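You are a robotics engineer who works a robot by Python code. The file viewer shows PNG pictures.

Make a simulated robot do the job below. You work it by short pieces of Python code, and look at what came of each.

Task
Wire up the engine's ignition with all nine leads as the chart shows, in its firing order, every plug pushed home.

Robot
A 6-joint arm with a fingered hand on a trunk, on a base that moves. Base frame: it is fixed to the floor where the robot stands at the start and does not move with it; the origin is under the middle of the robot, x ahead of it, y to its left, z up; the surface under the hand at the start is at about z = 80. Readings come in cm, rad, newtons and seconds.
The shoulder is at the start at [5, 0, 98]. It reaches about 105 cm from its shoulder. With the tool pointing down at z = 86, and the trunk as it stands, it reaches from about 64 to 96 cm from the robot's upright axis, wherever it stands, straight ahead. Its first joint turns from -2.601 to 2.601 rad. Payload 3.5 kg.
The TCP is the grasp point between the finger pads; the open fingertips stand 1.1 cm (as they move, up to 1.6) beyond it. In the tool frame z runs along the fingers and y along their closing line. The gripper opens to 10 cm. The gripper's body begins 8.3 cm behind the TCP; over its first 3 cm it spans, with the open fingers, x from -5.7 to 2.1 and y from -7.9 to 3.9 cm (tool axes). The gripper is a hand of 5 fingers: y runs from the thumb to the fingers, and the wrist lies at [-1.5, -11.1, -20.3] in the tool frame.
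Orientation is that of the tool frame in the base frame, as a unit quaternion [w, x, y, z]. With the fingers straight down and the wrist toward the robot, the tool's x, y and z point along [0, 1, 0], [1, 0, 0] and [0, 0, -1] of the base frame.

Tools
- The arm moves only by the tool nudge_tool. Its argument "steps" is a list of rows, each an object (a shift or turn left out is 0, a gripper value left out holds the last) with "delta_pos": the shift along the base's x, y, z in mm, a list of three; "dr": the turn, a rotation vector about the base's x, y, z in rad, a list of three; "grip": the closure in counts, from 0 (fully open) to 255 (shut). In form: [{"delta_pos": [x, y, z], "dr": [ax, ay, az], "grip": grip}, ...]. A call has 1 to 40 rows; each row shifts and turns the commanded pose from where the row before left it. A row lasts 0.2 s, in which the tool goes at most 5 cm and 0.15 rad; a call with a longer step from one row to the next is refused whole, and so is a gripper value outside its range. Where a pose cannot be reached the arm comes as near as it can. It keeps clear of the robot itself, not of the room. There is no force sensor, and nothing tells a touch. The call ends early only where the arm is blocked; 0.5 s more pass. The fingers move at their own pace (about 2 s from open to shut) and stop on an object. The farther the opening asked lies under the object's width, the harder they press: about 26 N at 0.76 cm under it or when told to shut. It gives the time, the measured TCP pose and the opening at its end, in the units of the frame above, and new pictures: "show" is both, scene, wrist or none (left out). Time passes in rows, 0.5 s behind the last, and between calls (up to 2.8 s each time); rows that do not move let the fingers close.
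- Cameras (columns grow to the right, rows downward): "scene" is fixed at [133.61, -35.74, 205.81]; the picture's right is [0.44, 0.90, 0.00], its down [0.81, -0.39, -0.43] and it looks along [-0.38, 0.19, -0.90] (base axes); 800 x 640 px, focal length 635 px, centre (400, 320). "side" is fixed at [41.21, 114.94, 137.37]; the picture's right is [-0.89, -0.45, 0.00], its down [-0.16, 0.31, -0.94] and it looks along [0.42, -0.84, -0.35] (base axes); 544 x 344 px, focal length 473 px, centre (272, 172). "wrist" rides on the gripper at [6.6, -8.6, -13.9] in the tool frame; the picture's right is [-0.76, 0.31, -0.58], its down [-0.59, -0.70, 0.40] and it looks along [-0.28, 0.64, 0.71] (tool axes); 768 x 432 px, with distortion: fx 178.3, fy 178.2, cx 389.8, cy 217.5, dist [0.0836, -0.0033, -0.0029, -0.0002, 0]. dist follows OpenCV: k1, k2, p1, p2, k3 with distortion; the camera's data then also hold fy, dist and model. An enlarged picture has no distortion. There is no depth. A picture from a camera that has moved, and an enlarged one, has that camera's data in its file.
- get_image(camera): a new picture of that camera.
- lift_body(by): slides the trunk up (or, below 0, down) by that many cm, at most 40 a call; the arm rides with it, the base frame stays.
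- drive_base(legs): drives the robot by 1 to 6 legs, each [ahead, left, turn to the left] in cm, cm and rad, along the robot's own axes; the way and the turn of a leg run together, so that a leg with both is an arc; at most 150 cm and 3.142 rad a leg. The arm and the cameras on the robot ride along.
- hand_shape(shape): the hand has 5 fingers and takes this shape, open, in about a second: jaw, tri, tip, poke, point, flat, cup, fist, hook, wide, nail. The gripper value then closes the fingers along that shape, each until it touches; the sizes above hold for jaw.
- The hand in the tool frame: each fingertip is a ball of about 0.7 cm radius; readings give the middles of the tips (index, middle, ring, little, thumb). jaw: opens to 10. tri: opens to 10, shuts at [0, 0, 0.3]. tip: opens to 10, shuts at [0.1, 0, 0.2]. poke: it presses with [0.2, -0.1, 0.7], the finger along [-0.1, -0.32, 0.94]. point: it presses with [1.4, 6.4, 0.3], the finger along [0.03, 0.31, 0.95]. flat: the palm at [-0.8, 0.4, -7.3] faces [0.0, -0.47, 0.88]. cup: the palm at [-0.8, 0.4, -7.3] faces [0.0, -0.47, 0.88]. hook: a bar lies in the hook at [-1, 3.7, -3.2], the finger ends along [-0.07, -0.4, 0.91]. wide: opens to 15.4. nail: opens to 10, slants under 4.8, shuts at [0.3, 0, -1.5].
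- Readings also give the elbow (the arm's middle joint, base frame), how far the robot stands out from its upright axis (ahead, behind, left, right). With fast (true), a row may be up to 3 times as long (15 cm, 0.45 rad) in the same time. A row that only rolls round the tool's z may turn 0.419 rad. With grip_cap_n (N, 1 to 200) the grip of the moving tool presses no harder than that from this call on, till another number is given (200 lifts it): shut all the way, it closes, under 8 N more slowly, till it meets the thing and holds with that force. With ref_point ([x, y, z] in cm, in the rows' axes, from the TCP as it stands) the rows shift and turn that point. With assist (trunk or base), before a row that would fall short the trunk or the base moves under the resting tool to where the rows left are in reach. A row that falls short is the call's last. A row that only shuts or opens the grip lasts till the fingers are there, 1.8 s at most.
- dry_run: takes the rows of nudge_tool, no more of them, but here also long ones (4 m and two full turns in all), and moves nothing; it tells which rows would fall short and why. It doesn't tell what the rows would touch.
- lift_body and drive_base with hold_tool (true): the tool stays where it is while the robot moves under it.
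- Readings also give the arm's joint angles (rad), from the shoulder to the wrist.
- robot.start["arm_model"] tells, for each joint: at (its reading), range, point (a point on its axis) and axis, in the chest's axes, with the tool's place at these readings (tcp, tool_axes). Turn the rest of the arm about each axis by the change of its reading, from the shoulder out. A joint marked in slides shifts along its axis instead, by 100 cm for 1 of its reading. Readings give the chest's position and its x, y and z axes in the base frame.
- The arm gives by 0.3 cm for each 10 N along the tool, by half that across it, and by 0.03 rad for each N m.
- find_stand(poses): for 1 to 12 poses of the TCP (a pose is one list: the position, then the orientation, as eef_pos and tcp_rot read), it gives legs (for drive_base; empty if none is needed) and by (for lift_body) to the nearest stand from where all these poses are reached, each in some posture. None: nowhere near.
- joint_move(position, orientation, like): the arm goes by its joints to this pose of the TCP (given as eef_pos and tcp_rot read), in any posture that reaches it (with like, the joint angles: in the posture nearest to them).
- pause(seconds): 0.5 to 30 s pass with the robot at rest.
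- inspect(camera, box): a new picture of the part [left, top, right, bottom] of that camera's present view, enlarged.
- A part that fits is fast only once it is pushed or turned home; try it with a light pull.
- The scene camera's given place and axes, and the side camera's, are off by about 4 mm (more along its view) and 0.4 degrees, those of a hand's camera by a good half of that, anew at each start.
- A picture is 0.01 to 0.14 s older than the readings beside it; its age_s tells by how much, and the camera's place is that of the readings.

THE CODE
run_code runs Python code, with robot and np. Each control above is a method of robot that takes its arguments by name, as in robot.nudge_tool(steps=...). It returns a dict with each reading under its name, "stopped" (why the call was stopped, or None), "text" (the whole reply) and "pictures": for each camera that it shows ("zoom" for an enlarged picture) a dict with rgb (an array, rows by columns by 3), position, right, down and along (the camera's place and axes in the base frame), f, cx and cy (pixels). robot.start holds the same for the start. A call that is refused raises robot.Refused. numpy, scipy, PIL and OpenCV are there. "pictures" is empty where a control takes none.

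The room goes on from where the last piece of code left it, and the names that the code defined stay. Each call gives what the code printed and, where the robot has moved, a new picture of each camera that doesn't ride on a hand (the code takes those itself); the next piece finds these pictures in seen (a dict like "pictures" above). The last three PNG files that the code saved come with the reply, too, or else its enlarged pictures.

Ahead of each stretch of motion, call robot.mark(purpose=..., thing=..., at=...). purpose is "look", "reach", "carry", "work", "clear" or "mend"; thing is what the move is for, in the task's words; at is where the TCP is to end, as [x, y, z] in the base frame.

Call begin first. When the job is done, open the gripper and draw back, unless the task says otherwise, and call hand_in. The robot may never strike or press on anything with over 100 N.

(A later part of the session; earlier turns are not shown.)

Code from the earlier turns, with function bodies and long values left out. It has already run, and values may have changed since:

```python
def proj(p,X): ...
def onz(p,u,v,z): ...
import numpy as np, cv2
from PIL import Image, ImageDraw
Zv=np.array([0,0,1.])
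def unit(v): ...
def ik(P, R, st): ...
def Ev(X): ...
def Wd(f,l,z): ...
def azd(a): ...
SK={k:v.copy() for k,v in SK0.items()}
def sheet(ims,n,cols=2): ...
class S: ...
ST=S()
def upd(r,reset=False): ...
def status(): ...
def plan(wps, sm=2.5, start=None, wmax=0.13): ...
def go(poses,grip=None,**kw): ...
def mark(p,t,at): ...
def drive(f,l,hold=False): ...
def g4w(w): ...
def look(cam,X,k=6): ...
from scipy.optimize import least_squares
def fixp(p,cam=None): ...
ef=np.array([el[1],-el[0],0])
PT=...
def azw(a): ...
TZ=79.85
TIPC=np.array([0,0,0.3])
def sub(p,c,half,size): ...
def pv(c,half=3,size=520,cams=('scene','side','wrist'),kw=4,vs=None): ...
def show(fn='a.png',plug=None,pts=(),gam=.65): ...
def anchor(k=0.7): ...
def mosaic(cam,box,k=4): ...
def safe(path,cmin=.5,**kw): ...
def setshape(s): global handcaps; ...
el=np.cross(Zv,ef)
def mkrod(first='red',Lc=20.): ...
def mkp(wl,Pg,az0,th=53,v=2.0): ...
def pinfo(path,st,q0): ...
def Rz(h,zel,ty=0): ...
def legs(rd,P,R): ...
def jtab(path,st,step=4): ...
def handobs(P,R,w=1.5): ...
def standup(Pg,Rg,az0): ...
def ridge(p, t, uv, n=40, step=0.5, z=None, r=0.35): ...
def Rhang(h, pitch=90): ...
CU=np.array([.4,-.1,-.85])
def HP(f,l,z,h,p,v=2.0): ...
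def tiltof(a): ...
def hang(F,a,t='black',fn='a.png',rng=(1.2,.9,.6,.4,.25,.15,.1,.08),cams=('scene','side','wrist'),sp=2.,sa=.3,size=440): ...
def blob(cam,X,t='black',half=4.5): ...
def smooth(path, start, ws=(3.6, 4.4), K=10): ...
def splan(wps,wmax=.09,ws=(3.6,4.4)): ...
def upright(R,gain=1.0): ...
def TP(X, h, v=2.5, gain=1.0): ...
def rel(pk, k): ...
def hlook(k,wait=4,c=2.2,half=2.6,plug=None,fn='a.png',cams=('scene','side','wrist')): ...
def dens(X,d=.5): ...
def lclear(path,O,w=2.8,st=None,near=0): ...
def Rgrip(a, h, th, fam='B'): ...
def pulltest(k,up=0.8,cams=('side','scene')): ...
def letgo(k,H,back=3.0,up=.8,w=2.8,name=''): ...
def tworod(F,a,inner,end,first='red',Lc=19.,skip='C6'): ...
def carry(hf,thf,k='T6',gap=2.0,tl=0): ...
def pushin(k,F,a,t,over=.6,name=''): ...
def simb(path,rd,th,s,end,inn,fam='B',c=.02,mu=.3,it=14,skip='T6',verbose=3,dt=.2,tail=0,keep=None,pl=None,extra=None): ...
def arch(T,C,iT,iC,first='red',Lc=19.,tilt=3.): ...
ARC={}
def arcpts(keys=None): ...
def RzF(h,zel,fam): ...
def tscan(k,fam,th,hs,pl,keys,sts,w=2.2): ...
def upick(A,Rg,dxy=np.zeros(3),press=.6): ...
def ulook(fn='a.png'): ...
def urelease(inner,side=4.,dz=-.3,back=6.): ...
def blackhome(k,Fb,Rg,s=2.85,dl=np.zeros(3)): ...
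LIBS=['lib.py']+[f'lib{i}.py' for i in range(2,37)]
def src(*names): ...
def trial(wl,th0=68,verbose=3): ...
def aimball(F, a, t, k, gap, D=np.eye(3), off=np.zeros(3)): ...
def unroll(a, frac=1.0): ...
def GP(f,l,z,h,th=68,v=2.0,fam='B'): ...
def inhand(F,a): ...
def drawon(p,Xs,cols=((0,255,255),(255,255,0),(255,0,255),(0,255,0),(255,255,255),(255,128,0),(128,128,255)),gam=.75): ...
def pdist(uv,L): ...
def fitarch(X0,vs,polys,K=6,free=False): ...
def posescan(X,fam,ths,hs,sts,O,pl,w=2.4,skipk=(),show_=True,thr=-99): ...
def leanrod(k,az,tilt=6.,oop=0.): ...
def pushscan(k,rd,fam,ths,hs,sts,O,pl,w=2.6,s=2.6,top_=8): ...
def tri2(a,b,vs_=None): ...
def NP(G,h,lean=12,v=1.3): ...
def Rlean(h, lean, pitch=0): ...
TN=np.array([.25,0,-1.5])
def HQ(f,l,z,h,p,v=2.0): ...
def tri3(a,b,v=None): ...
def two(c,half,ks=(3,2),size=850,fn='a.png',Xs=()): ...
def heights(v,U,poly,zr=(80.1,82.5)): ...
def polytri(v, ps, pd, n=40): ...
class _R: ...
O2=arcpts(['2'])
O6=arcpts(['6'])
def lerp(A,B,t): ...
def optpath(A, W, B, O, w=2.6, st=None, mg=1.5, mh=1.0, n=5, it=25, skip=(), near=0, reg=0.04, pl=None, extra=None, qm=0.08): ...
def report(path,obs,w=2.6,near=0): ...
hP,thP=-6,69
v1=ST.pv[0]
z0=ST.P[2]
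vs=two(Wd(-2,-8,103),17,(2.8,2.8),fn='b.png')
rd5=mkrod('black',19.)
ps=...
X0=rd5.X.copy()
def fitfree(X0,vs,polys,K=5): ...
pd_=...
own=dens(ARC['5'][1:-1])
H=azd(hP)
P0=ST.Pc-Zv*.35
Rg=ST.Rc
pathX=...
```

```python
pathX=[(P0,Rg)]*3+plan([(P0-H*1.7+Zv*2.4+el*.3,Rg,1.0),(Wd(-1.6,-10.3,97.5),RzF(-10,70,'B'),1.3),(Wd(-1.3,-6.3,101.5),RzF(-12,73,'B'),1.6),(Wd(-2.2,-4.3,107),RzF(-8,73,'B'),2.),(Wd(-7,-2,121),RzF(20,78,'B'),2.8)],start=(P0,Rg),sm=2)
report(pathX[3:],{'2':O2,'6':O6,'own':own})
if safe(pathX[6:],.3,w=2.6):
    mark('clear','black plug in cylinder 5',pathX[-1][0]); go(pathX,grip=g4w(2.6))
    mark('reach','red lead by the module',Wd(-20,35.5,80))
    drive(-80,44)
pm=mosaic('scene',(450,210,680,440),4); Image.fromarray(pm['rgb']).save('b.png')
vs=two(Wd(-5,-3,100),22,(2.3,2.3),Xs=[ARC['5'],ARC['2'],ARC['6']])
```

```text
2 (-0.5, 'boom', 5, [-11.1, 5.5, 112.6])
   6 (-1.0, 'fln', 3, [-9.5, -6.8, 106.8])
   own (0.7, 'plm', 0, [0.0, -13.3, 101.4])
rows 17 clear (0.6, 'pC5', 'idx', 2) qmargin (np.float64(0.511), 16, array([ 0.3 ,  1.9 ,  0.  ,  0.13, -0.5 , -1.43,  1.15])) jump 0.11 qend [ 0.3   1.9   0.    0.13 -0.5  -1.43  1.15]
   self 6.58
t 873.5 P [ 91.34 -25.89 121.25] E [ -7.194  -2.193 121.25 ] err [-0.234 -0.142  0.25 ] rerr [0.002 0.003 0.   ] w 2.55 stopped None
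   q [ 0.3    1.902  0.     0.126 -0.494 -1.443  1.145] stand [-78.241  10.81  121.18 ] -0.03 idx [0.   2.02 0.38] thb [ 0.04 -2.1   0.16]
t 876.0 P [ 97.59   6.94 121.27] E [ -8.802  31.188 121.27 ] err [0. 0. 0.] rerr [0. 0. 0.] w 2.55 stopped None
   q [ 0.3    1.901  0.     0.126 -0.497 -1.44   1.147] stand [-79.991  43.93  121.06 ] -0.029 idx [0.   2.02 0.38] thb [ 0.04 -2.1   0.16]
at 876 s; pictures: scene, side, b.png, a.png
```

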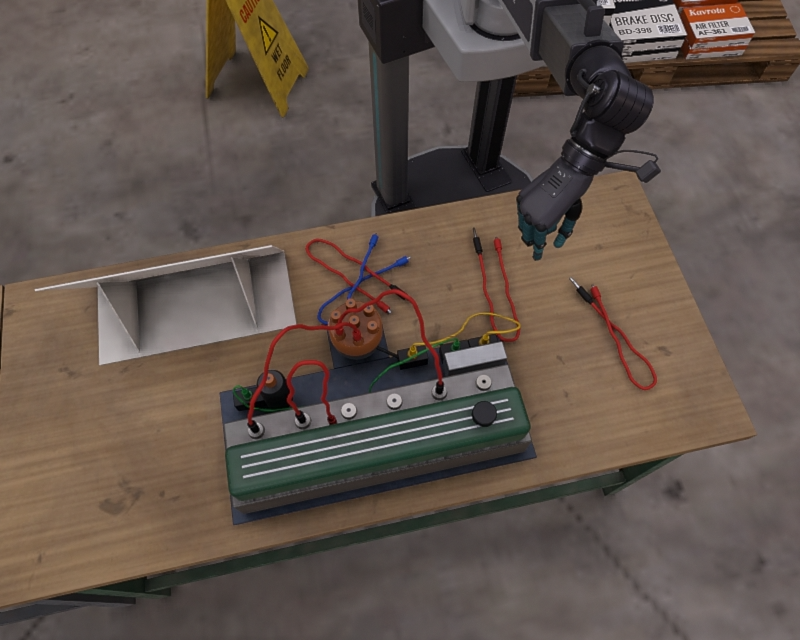

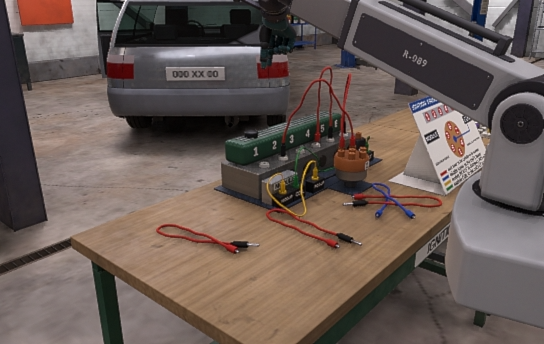

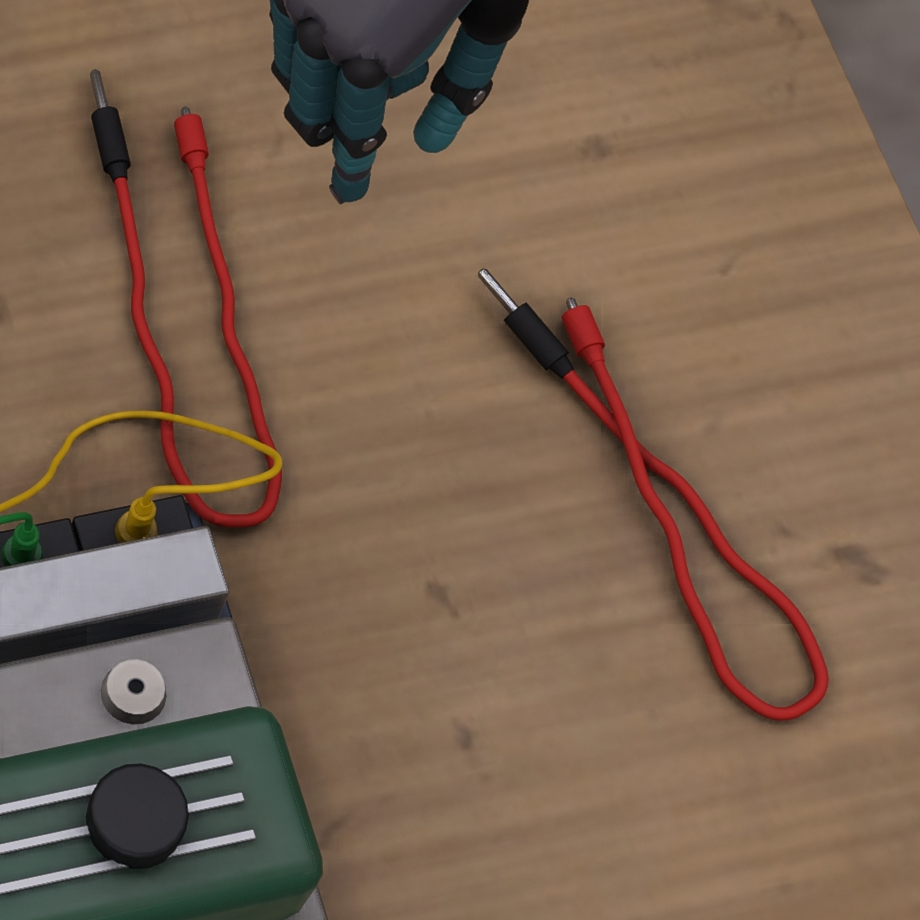

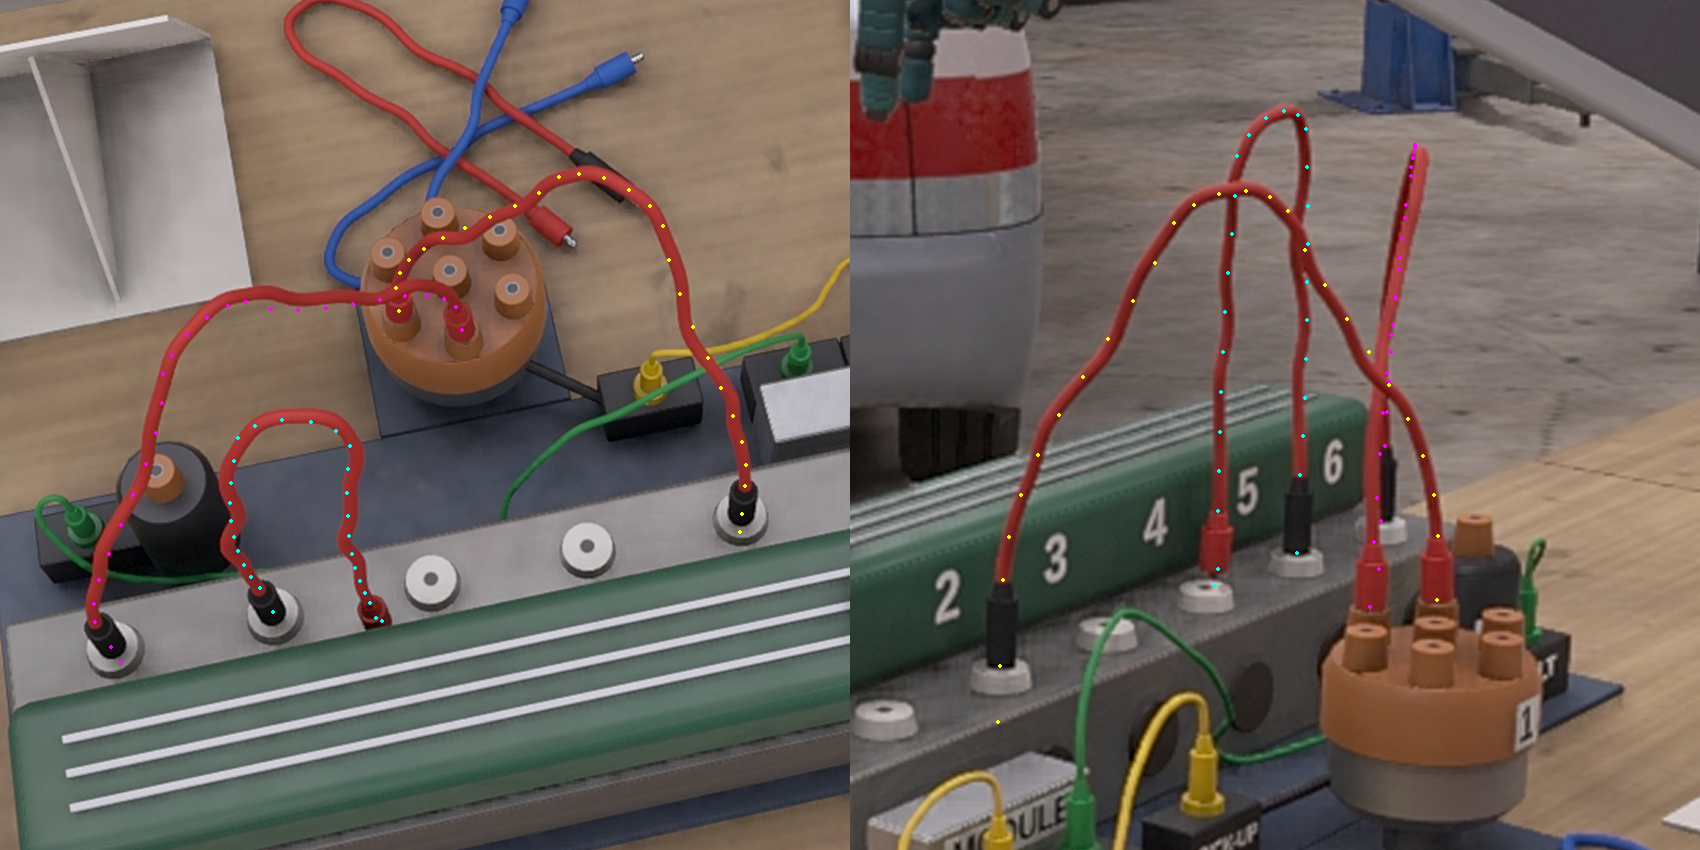

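```python
c=Wd(-14,29,84)
vy=[sub(fixp(look('scene',c,5)),c,11,880),sub(fixp(look('side',c,4)),c,11,880)]
Y3=polytri(vy,[(368,545),(385,524),(450,523),(540,515),(620,496),(645,468),(630,440),(560,410),(480,386),(400,368),(330,366),(260,379),(215,408),(185,460),(160,505),(100,545),(0,588)],
 [(1285,215),(1278,160),(1250,143),(1190,158),(1135,215),(1116,280),(1135,360),(1200,440),(1290,520),(1400,588),(1480,609),(1525,590),(1537,540),(1512,440),(1493,340),(1500,230),(1530,120),(1580,30)],n=30)
print(Ev(Y3).round(1).tolist()); ARC['y']=np.vstack([Y3[:1],Y3,Y3[-1:],Y3[-1:]])
L2=ridge(pm,'red',[(200,185),(205,215)],n=28,step=.5); print(Ev(L2)[:,:2].round(1).tolist())
print('R4 black tip',Ev(onz(pm,483,272,80.65)),'R2 plugs',Ev(onz(pm,105,110,80.65)),Ev(onz(pm,188,116,80.65)))
```

```text
length 40.4
[[-10.0, 25.6, 88.2], [-9.8, 26.0, 89.5], [-9.4, 27.1, 90.1], [-9.2, 28.4, 90.1], [-9.3, 29.8, 89.7], [-9.5, 31.0, 89.1], [-10.1, 32.0, 88.4], [-10.8, 32.7, 87.4], [-11.7, 33.0, 86.4], [-12.7, 32.8, 85.5], [-13.6, 32.4, 84.5], [-14.6, 31.9, 83.6], [-15.5, 31.2, 82.7], [-16.3, 30.5, 81.9], [-17.2, 29.7, 81.2], [-17.8, 28.6, 80.6], [-18.2, 27.3, 80.2], [-18.2, 26.0, 80.3], [-17.6, 24.9, 80.9], [-16.8, 24.0, 81.5], [-15.8, 23.2, 82.2], [-14.9, 22.5, 82.9], [-14.0, 21.7, 83.6], [-13.3, 20.8, 84.4], [-12.6, 19.9, 85.2], [-12.0, 18.9, 86.1], [-11.5, 17.9, 86.9], [-11.1, 16.9, 87.7], [-10.8, 16.2, 88.9], [-10.8, 15.7, 90.2]]
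[[-31.3, 35.7], [-30.8, 35.6], [-30.2, 35.5], [-29.6, 35.5], [-29.1, 35.4], [-28.5, 35.4], [-28.0, 35.3], [-27.4, 35.3], [-26.9, 35.3], [-26.3, 35.3], [-25.8, 35.3], [-25.2, 35.3], [-24.7, 35.2], [-24.1, 35.2], [-23.6, 35.0], [-23.1, 34.9], [-22.5, 34.7], [-22.0, 34.6], [-21.5, 34.5], [-20.9, 34.6], [-20.4, 34.6], [-19.9, 34.7], [-19.4, 34.8], [-18.9, 34.8], [-18.3, 34.8], [-17.8, 34.8], [-17.3, 34.7], [-16.8, 34.7]]
R4 black tip [[-22.29   49.344  80.65 ]] R2 plugs [[-37.087  31.551  80.65 ]] [[-35.667  36.104  80.65 ]]
at 876 s; pictures: 2002_zoom.png, 2003_zoom.png
```

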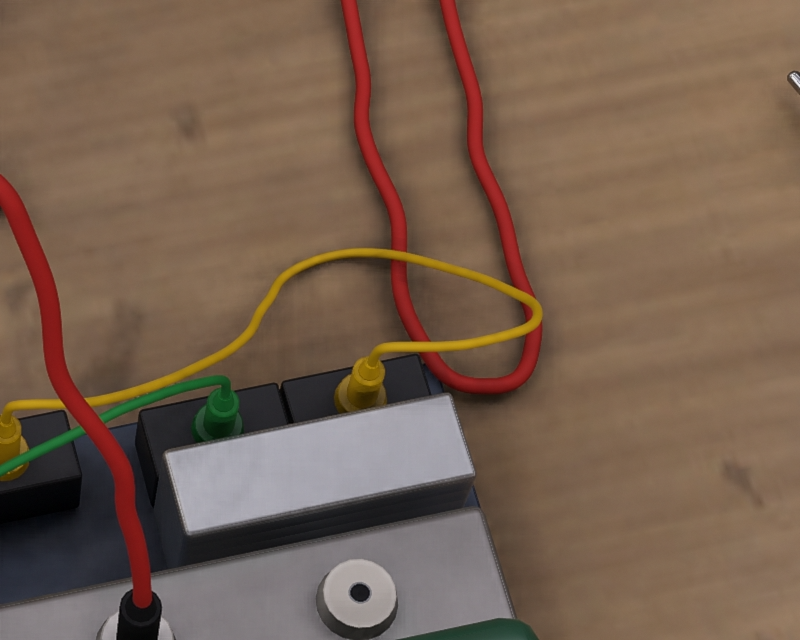

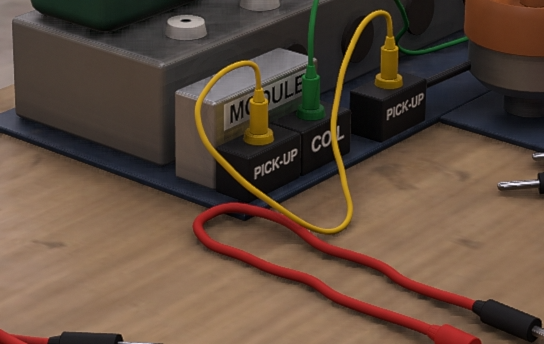

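```python
upd(robot.hand_shape(shape='nail')); setshape('nail')
A=L2[20].copy(); Rg=Rhang(92,-2); Pg=np.array([A[0],A[1],TZ+.72])-Rg@TN
path=plan([(Wd(-19,35,92),Rg,3.5),(Pg+Zv*3,Rg,2.2),(Pg+Zv*.25,Rg,.9)],sm=2.2)
print(lclear(path,arcpts(['y']),2.0))
if safe(path,.0,w=2,table=True):
    mark('reach','leg of the red lead by the module',Pg); go(path,grip=g4w(1.9)); anchor()
    pv(A+Zv*.3,2.8,size=560,kw=4); show('a.png',None,pts=[A,ST.P+ST.R@ST.tips[0],ST.P+ST.R@ST.tips[4]])
```

```text
(2.5, 'idx', 18, [-17.0, 29.9, 81.4])
rows 19 clear (0.12, 'table', 'thb', 18) qmargin (np.float64(0.341), 8, array([ 0.19,  1.47,  0.  ,  0.07, -0.68, -1.44,  1.61])) jump 0.06 qend [ 0.18  1.18  0.    0.09 -0.72 -1.26  1.82]
   self 6.59
t 881.0 P [86.54 12.82 79.32] E [-20.921  34.319  79.32 ] err [-0.313 -0.19  -0.001] rerr [ 0.    -0.006  0.001] w 1.95 stopped None
   q [ 0.183  1.175  0.     0.087 -0.723 -1.257  1.824] stand [-80.122  43.961 121.03 ] -0.029 idx [ 0.23  1.73 -1.38] thb [ 0.26 -1.73 -1.45]
anchor: cam-tcp [0.08  0.086 0.027] Pc [86.662 12.907 79.33 ]
at 881 s; pictures: scene, side, a.png
```

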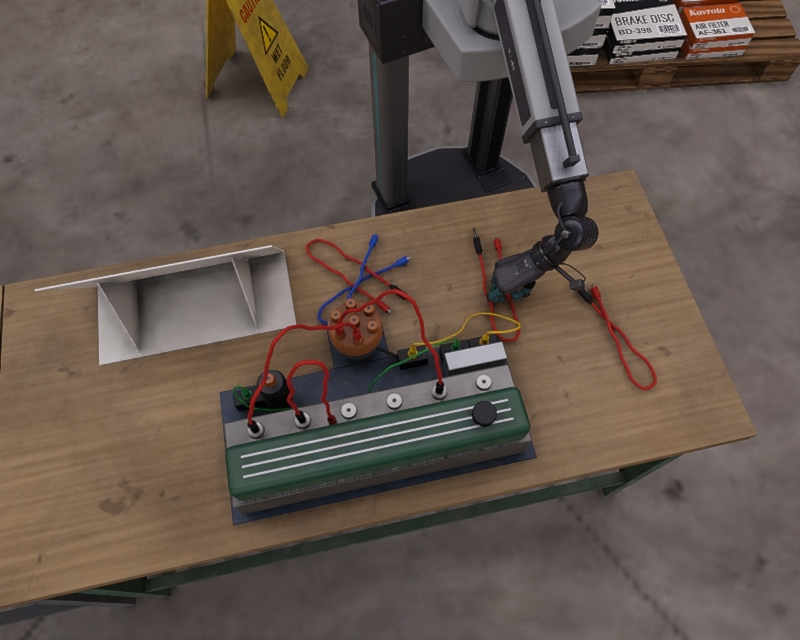

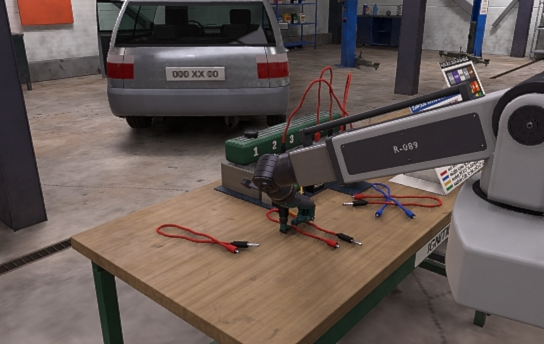

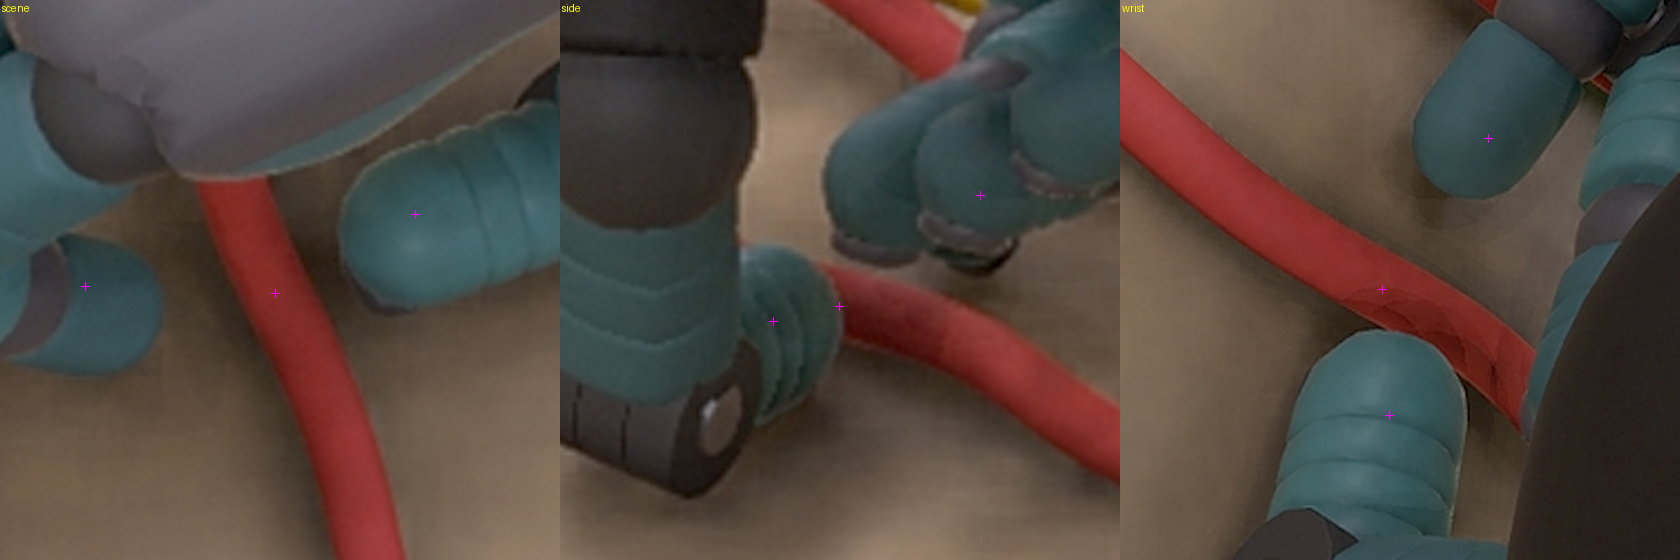

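```python
upick(A,Rg)
def NP(G,h,v=1.3,lean=0): R=Rlean(h,lean,-2); return (G-R@TN,R,v)
G0=ST.Pc+ST.Rc@TN
path=plan([NP(G0+Zv*.6+el*1.5-ef*.7,96,.8),NP(Wd(-23,39.5,82.3),106),NP(Wd(-25,42.3,82.3),116),NP(Wd(-25,42.5,80.85),116,.6)],sm=2)
if ST.w>.05 and safe(path,-.3,w=.5,table=True):
    mark('carry','slide the red lead out from under the yellow loop',path[-1][0]); go(path)
vs=two(Wd(-25,39,81),19,(2.6,1.8))
```

```text
t 882.1 P [86.77 12.93 79.22] E [-20.723  34.48   79.22 ] err [-0.089 -0.082  0.184] rerr [-0.003  0.001 -0.003] w 1.94 stopped None
   q [ 0.18   1.175  0.     0.091 -0.723 -1.265  1.824] stand [-80.234  43.913 121.06 ] -0.029 idx [ 0.32  1.63 -1.59] thb [ 0.21 -1.62 -1.64]
[80.871 80.797]
t 883.2 P [86.87 13.03 79.16] E [-20.649  34.6    79.16 ] err [0.011 0.018 0.124] rerr [ 0.001  0.002 -0.001] w 0.36 stopped None
   q [ 0.18   1.175  0.     0.091 -0.719 -1.264  1.822] stand [-80.204  43.961 121.06 ] -0.029 idx [ 0.38  0.83 -1.57] thb [ 0.29 -1.   -1.63]
rows 13 clear (-0.07, 'table', 'thb', 0) qmargin (np.float64(0.04), 9, array([ 0.05,  1.13,  0.  ,  0.01, -0.77, -1.05,  1.65])) jump 0.03 qend [ 0.04  1.11  0.    0.01 -0.77 -1.04  1.67]
   self 7.05
t 886.0 P [84.49 21.64 79.21] E [-24.978  42.414  79.21 ] err [ 0.234  0.016 -0.141] rerr [ 0.001 -0.002  0.001] w 0.16 stopped None
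   q [ 0.038  1.108  0.     0.012 -0.773 -1.04   1.672] stand [-80.163  43.961 121.05 ] -0.029 idx [ 0.49  0.8  -1.64] thb [ 0.17 -0.89 -1.68]
at 886 s; pictures: scene, side, a.png
```

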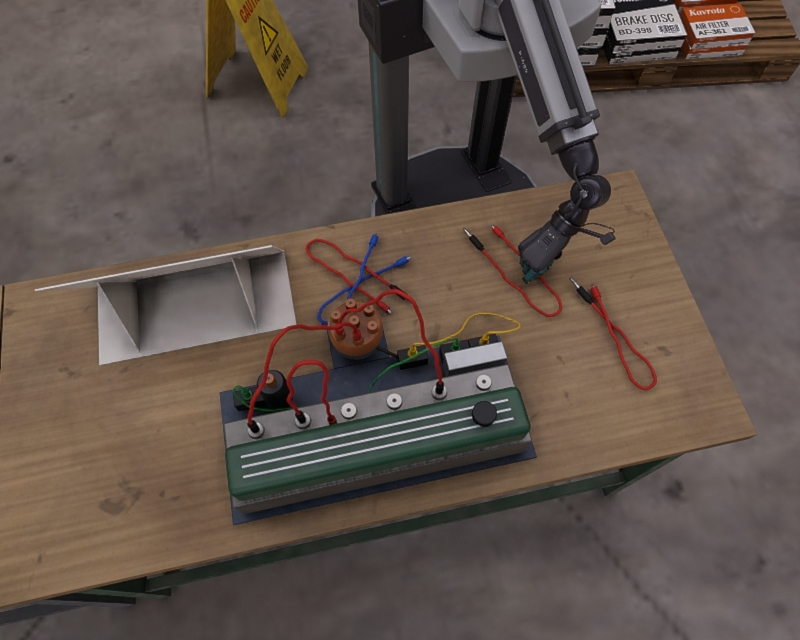

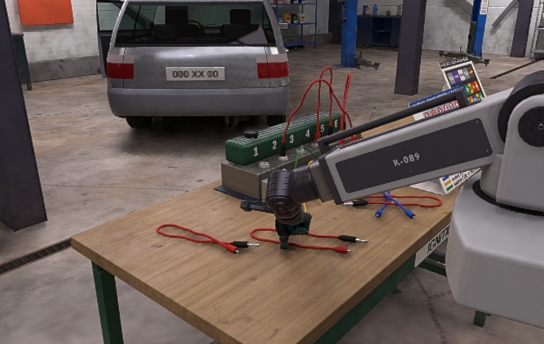

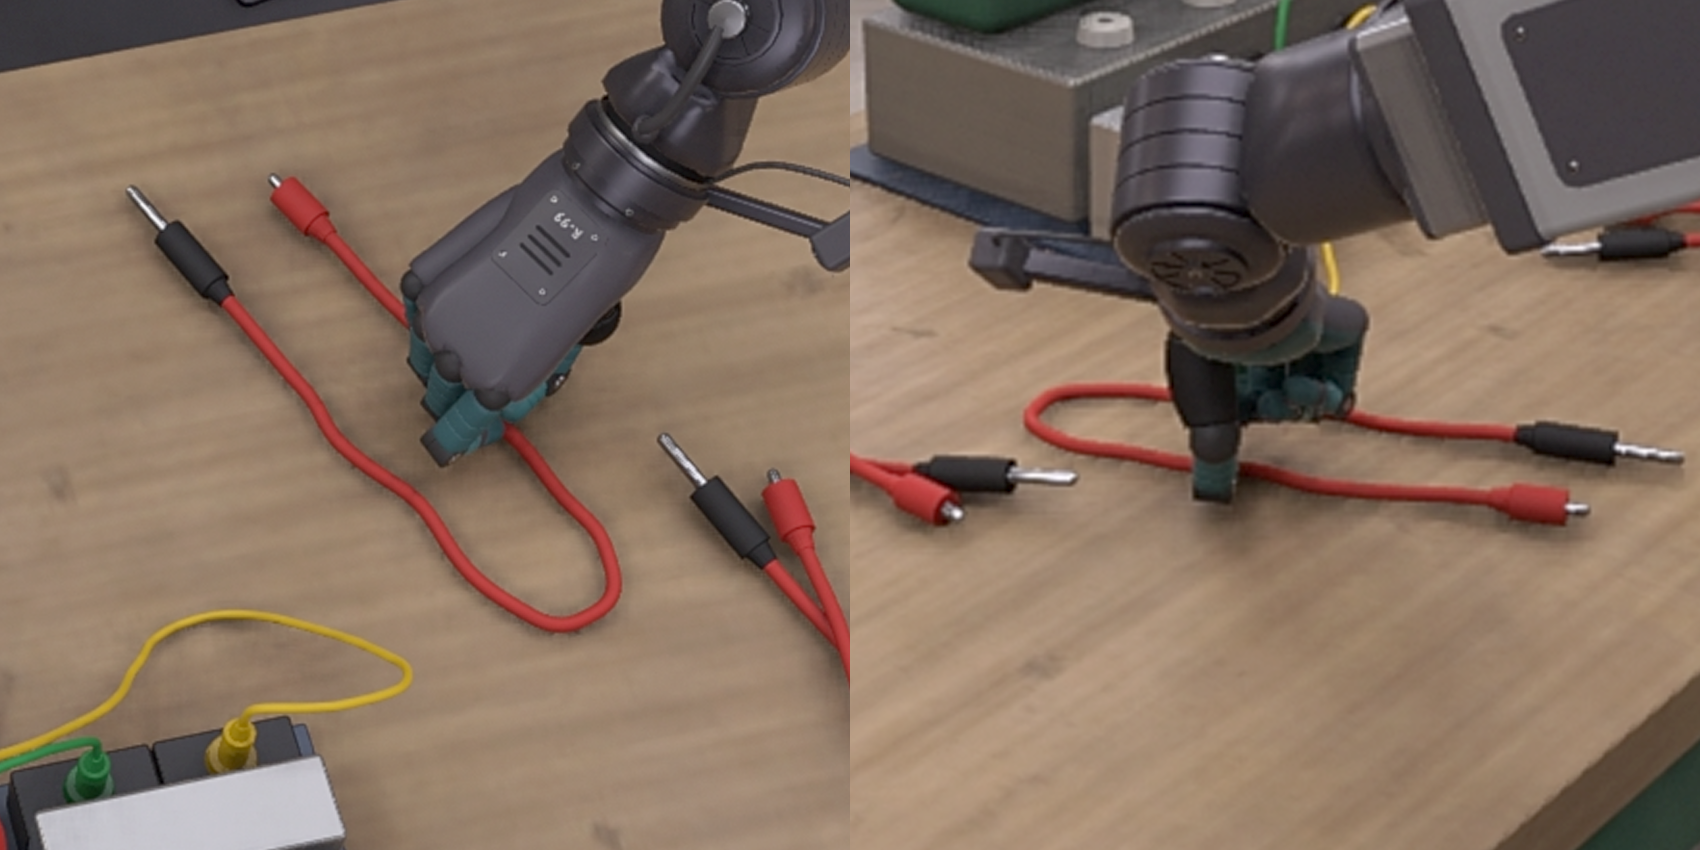

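```python
code='''
def apex(p,start,mid,n=20,z=None):
    U=ridge(p,'red',start,n=n,step=.5,z=z); T=np.gradient(U,axis=0); d=np.linalg.norm((U-mid)[:,:2],axis=1)
    c=np.array([unit(T[j])@unit((U[j]-mid)*[1,1,0]) for j in range(n)]); j=np.where((c[:-1]>0)&(c[1:]<=0))[0][0]; t=c[j]/(c[j]-c[j+1])
    A=U[j]+(U[j+1]-U[j])*t; h=azw(A-mid)+13.7; print('apex',Ev(A)[0].round(2),'h',round(h,1),'len',round(d[j],1)); return A,h,U
def NP(G,h,v=1.3,lean=0): R=Rlean(h,lean,-2); return (G-R@TN,R,v)
'''
open('lib43.py','w').write(code); exec(code); LIBS.append('lib43.py')
mid=(onz(vs[0],165,230,80.65)+onz(vs[0],280,187,80.65))/2
A,hU,U=apex(vs[0],[(590,525),(605,550)],mid,18)
Rg=Rhang(hU,-2); Rfix=np.eye(3); Pg=np.array([A[0],A[1],TZ+.72])-Rg@TN
G0=ST.Pc+ST.Rc@TN
mark('clear','leg of the red lead',ST.Pc+Zv*3)
go([(ST.Pc,ST.Rc)]*2+plan([(ST.Pc+Zv*3+ef*.6,None,1.2)],sm=1.2),grip=g4w(1.9))
path=plan([(Pg+Zv*3.5,Rg,2.),(Pg+Zv*1.5,Rg,.9)],sm=2)
print(lclear(path,arcpts(['y']),2.0),ik(Pg,Rg,ST.st)[0].round(2))
if safe(path,.5,w=2,table=True):
    mark('reach','bend of the red lead',Pg); go(path); anchor()
    pv(A+Zv*.8,3.2,size=560,kw=4); show('a.png',None,pts=[A,ST.P+ST.R@ST.tips[0],ST.P+ST.R@ST.tips[4]]+list(U[::2]))
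```

```text
apex [-14.87  43.88  80.2 ] h 24.5 len 25.6
t 888.5 P [84.97 21.4  82.22] E [-24.456  42.293  82.22 ] err [ 0.13  -0.083 -0.131] rerr [ 0.001 -0.002  0.001] w 1.96 stopped None
   q [ 0.044  1.169  0.     0.005 -0.75  -1.08   1.62 ] stand [-80.163  43.961 121.05 ] -0.029 idx [ 0.31  1.69 -1.36] thb [ 0.2  -1.75 -1.5 ]
(8.7, 'idx', 6, [-14.1, 32.1, 84.0]) [ 0.13  1.27  0.    0.26 -0.23 -1.91  2.78]
rows 17 clear (1.37, 'table', 'thb', 16) qmargin (np.float64(0.049), 0, array([ 0.04,  1.18,  0.  ,  0.01, -0.75, -1.11,  1.64])) jump 0.1 qend [ 0.13  1.29  0.    0.25 -0.23 -1.93  2.78]
   self 5.42
t 892.3 P [94.6  21.   80.47] E [-14.999  44.158  80.47 ] err [ 0.034  0.066 -0.101] rerr [0.004 0.004 0.002] w 1.97 stopped None
   q [ 0.131  1.285  0.     0.257 -0.23  -1.93   2.779] stand [-80.059  43.955 121.13 ] -0.029 idx [ 0.31  1.69 -1.36] thb [ 0.31 -1.65 -1.53]
anchor: cam-tcp [ 0.101 -0.089 -0.103] Pc [94.625 20.949 80.464]
at 892 s; pictures: scene, side, a.png
```

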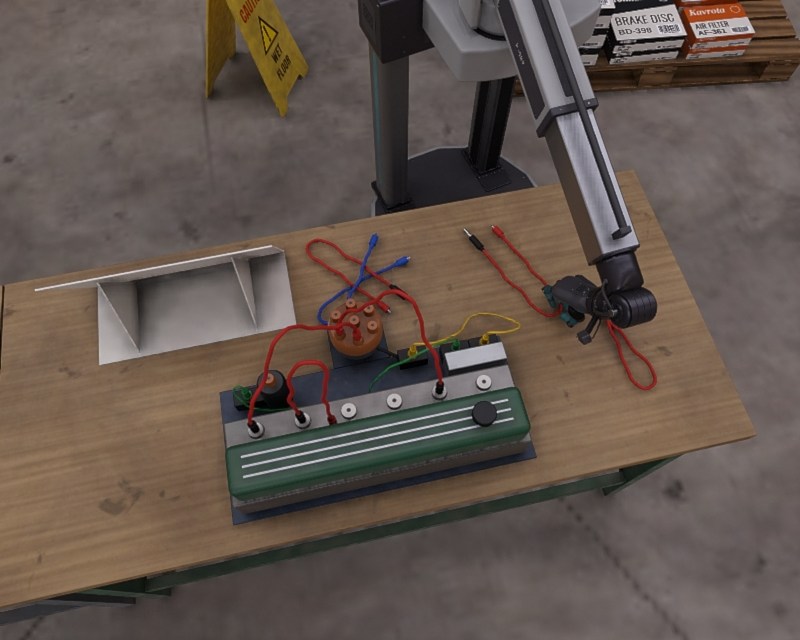

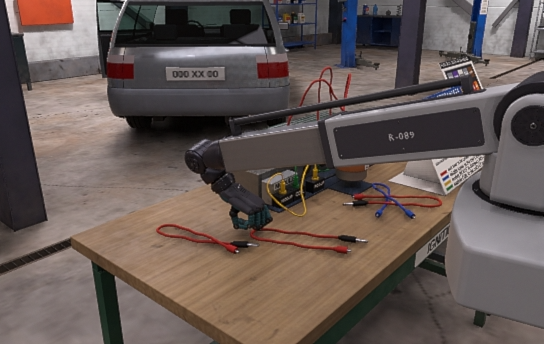

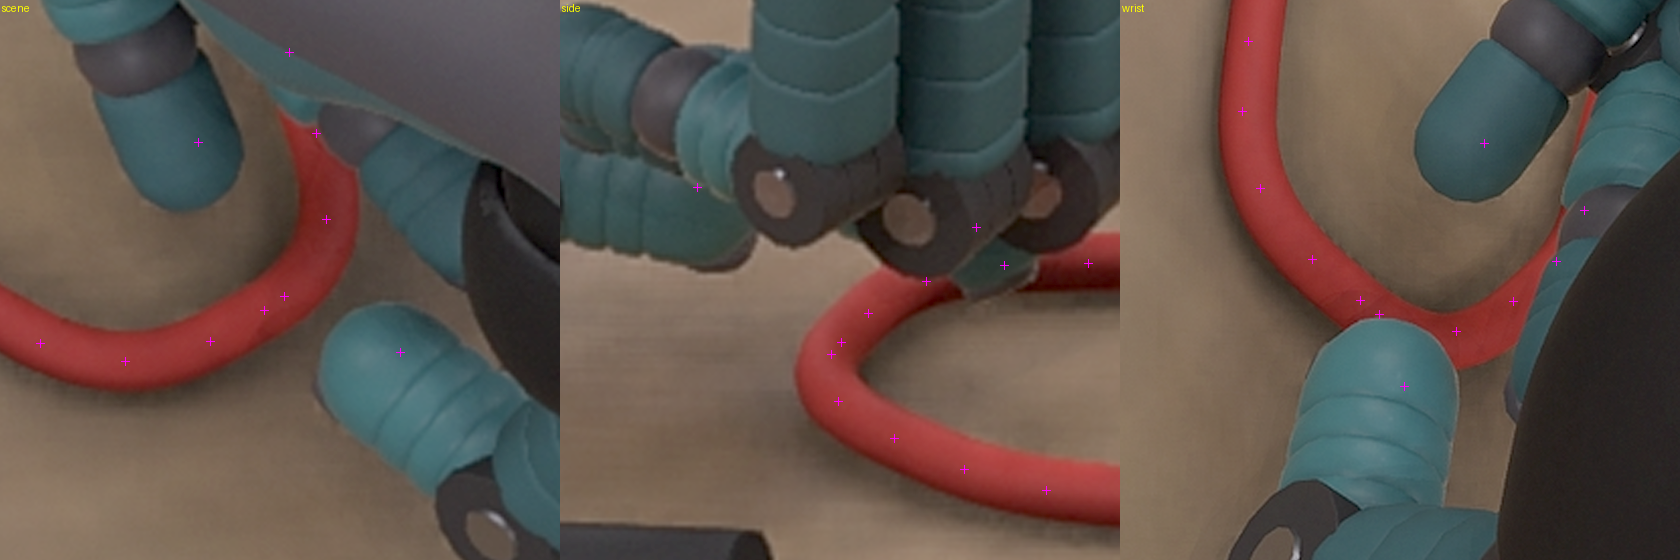

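```python
import time
src('upick','urelease','HQ','TP','splan','plan','go','safe','hang','hlook','rel','Rhang','NP','GP','TN')
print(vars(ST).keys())
```

```text
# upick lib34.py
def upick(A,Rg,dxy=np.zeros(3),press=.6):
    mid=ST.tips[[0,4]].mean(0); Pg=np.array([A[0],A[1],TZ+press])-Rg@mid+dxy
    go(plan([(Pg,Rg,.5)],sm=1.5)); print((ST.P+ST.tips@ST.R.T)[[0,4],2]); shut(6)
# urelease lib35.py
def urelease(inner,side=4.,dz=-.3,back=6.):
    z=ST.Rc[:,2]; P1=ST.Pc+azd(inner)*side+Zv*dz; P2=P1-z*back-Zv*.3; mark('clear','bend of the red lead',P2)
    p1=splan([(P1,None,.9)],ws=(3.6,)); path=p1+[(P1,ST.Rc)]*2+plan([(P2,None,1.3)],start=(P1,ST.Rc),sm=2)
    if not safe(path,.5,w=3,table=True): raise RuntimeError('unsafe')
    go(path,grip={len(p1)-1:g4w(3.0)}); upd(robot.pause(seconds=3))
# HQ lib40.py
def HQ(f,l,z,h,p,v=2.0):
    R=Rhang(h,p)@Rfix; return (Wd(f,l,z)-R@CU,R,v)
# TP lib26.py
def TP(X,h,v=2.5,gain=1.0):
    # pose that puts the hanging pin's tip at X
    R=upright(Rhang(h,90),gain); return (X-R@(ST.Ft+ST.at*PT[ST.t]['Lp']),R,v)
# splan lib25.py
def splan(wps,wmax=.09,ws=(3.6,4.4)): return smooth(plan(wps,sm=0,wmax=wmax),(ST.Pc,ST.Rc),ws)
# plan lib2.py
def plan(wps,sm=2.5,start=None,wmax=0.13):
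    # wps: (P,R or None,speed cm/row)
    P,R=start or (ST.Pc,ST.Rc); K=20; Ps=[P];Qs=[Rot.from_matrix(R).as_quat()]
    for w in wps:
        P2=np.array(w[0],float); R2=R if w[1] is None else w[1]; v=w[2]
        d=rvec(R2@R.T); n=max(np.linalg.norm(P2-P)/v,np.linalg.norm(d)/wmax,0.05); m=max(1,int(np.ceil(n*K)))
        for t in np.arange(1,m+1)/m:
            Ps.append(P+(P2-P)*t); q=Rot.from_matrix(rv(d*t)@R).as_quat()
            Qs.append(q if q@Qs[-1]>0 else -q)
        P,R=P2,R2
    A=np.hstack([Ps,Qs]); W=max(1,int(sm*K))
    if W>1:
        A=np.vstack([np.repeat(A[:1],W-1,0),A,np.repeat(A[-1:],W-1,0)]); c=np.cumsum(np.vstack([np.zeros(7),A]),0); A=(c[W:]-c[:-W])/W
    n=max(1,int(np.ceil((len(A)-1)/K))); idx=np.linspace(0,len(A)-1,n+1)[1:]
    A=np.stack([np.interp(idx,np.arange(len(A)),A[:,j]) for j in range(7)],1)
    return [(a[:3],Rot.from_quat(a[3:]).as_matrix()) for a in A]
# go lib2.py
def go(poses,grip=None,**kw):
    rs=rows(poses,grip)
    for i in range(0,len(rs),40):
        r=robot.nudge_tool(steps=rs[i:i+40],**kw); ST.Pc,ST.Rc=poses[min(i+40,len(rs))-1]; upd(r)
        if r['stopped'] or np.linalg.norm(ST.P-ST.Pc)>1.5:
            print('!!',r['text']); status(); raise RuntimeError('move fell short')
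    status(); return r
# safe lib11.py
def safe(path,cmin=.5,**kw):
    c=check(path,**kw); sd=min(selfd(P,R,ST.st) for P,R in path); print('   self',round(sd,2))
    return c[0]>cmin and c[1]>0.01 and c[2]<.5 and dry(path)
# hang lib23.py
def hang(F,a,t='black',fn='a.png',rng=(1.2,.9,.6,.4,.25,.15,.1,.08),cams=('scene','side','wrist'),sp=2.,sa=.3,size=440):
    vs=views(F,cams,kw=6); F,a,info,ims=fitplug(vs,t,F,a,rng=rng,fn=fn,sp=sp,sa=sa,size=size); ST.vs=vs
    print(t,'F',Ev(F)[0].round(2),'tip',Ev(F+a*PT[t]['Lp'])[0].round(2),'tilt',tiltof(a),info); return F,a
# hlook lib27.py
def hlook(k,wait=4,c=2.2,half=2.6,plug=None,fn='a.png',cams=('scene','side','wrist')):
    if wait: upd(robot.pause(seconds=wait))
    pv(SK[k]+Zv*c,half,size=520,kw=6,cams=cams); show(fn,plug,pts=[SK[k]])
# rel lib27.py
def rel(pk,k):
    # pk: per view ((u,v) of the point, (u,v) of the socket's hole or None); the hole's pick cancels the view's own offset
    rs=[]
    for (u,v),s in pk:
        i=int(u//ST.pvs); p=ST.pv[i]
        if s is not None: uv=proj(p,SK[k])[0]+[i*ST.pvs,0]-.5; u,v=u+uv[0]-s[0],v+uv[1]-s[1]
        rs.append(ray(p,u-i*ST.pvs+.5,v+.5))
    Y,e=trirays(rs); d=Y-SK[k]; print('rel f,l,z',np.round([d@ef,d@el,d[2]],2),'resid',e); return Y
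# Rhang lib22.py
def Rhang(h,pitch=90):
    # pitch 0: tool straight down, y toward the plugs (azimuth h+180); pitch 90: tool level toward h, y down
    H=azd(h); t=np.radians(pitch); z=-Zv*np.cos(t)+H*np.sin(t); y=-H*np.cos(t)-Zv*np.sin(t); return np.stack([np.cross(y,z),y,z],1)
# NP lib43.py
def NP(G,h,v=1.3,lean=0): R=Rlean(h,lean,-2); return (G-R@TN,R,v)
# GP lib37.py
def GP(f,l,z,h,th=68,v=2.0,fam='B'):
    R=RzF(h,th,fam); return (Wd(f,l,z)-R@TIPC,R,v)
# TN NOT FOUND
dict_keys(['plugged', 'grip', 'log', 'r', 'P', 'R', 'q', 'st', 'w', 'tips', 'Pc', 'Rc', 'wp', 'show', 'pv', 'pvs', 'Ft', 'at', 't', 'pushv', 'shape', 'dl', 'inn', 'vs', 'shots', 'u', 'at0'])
at 892 s; pictures: none, as the robot has not moved
```

```python
src('check','clear','lclear','report','wpath','ik','arcpts','dens','tscan','posescan','pushscan','two','pv','show','pickfit','ulook','tipoff','upright','status','upd','drive','mark','anchor','shut','setshape','stand','RzF','Rgrip','Rlean','TC_','dry')
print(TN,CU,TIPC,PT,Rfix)
```

```text
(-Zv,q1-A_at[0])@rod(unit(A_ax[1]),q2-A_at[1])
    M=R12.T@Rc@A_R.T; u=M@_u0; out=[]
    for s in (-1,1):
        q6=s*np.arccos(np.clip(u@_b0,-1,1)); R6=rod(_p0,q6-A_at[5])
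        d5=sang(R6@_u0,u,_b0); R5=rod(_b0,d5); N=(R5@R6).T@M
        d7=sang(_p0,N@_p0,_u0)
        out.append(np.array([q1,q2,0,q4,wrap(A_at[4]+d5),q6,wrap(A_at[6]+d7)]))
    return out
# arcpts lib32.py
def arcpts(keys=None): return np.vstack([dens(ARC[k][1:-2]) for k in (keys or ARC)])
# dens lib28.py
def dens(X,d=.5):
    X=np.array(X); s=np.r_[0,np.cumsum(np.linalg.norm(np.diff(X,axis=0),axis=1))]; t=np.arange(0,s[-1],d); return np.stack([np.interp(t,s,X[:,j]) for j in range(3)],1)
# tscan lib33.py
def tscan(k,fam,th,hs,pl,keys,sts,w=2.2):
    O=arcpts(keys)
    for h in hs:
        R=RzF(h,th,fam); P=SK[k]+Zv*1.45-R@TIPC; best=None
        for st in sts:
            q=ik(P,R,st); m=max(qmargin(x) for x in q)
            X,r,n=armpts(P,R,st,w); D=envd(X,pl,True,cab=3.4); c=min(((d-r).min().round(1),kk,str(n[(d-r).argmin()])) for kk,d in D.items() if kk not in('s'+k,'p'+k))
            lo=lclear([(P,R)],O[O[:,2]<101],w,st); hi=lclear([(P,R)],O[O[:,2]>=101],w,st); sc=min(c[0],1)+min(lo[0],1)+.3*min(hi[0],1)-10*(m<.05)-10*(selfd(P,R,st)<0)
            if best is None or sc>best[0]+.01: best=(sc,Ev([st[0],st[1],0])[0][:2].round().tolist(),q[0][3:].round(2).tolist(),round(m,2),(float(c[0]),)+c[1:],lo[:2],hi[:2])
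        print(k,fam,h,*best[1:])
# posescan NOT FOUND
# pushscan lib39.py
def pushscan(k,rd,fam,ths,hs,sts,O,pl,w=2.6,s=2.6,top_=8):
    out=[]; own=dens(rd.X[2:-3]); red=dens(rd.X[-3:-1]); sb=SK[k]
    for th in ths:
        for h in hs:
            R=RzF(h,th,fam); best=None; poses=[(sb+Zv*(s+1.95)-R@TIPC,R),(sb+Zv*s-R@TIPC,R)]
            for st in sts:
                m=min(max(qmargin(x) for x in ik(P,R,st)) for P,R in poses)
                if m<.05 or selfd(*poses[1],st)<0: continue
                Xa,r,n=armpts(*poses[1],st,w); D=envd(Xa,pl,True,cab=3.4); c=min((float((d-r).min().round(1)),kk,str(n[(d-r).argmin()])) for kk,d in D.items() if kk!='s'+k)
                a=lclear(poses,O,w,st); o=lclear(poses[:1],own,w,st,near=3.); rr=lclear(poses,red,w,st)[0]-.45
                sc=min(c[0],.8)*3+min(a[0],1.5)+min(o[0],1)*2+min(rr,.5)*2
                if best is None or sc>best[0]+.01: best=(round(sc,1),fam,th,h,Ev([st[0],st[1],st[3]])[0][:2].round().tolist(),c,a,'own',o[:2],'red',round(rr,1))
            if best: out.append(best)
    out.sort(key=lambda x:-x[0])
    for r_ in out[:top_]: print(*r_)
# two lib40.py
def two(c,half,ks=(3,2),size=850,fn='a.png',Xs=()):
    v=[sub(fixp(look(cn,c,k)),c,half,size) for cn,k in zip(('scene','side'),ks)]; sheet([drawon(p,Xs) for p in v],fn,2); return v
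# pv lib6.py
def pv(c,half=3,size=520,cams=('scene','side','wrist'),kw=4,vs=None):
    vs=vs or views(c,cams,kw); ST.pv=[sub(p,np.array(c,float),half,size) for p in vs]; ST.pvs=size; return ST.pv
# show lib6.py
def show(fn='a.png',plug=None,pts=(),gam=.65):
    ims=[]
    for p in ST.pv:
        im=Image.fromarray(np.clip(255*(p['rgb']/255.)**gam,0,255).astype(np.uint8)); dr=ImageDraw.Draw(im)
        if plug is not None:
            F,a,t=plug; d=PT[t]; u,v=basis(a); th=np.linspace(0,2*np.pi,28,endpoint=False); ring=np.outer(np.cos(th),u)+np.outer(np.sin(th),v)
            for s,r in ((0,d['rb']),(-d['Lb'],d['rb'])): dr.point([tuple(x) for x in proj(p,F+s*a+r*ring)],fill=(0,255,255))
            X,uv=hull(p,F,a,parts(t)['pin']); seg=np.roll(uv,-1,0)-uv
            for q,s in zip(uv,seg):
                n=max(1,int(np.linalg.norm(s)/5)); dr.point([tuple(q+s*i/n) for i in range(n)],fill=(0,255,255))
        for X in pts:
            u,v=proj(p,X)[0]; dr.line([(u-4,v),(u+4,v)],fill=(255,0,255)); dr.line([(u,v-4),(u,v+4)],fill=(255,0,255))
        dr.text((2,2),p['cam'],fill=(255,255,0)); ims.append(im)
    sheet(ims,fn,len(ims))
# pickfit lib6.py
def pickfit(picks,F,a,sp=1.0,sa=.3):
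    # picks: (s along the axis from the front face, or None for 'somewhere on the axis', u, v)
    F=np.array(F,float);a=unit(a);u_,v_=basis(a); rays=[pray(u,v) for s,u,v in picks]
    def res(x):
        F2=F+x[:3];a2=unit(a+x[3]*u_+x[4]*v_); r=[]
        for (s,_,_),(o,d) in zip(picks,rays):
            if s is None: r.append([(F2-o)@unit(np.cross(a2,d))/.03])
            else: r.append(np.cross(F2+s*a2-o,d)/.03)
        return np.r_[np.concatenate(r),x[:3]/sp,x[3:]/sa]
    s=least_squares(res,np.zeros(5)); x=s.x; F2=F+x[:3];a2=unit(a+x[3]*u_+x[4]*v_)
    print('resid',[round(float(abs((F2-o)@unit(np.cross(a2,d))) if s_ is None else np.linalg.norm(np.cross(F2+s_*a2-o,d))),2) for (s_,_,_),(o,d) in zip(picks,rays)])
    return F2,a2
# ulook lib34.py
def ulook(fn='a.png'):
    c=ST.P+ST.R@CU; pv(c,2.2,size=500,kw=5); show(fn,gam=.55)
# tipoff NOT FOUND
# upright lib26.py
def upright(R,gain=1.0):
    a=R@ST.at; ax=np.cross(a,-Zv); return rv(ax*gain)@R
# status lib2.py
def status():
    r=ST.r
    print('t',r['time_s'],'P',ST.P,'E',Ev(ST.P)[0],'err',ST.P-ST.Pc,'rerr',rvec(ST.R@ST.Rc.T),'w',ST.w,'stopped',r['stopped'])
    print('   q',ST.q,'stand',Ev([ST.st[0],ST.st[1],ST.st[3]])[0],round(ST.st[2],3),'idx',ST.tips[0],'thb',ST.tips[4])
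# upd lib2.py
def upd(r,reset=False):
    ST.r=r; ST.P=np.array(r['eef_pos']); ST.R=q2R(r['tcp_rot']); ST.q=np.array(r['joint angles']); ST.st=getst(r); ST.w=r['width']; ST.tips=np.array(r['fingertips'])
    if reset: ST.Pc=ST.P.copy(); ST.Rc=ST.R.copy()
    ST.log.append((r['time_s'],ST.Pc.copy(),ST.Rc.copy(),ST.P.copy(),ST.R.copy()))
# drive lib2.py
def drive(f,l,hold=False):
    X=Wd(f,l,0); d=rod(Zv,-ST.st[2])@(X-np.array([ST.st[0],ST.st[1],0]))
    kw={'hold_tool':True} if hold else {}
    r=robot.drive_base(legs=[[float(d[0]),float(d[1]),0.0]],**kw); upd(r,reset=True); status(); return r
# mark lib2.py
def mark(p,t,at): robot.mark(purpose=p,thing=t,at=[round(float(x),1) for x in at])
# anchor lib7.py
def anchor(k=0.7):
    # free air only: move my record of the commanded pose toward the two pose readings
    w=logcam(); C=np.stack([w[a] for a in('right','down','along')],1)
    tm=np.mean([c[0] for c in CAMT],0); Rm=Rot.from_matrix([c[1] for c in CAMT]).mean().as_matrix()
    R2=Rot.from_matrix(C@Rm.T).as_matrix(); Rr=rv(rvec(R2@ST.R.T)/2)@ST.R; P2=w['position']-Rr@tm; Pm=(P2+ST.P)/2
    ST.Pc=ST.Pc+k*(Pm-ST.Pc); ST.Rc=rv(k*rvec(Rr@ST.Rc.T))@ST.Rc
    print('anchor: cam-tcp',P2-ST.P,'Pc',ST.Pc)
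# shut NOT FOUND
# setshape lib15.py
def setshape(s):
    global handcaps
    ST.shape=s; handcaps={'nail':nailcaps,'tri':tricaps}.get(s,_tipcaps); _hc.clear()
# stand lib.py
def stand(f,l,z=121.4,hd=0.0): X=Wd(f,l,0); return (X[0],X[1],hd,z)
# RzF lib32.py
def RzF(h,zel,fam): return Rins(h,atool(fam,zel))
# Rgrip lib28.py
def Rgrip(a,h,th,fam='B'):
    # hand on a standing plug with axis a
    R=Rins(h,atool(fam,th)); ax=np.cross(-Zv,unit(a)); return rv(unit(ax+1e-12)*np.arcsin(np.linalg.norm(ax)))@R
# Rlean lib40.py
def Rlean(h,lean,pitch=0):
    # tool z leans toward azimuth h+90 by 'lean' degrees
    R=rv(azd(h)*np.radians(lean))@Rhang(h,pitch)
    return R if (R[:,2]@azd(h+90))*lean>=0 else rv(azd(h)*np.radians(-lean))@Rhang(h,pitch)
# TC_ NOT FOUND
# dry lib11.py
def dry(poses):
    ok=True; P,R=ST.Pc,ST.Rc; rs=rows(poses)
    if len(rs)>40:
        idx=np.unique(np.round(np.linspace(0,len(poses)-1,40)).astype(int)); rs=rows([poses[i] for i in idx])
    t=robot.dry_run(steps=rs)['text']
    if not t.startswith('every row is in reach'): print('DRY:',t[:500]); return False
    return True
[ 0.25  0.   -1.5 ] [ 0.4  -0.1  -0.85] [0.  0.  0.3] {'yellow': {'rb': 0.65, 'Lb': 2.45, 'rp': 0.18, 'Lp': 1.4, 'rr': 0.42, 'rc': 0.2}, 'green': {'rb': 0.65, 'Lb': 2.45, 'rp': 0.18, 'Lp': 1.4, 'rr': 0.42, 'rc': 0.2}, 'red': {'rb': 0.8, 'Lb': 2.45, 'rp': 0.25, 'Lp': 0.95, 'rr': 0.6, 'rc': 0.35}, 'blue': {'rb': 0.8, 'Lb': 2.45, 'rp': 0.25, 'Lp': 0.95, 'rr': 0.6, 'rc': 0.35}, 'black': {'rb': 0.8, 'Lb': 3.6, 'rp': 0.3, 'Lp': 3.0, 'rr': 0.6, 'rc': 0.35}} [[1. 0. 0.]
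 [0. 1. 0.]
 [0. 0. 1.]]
at 892 s; pictures: none, as the robot has not moved
```

```python
from PIL import Image
ps=[robot.get_image(camera=c)['pictures'][c] for c in ('scene','side','wrist')]
Image.fromarray(ps[0]['rgb']).resize((1600,1280),Image.LANCZOS).save('a.png')
Image.fromarray(ps[1]['rgb']).resize((1360,860),Image.LANCZOS).save('b.png')
Image.fromarray(ps[2]['rgb']).resize((1536,864),Image.LANCZOS).save('c.png')
status()
```

```text
t 892.3 P [94.6  21.   80.47] E [-14.999  44.158  80.47 ] err [-0.025  0.051  0.006] rerr [0.001 0.001 0.001] w 1.97 stopped None
   q [ 0.131  1.285  0.     0.257 -0.23  -1.93   2.779] stand [-80.059  43.955 121.13 ] -0.029 idx [ 0.31  1.69 -1.36] thb [ 0.31 -1.65 -1.53]
at 892 s; pictures: a.png, b.png, c.png
```

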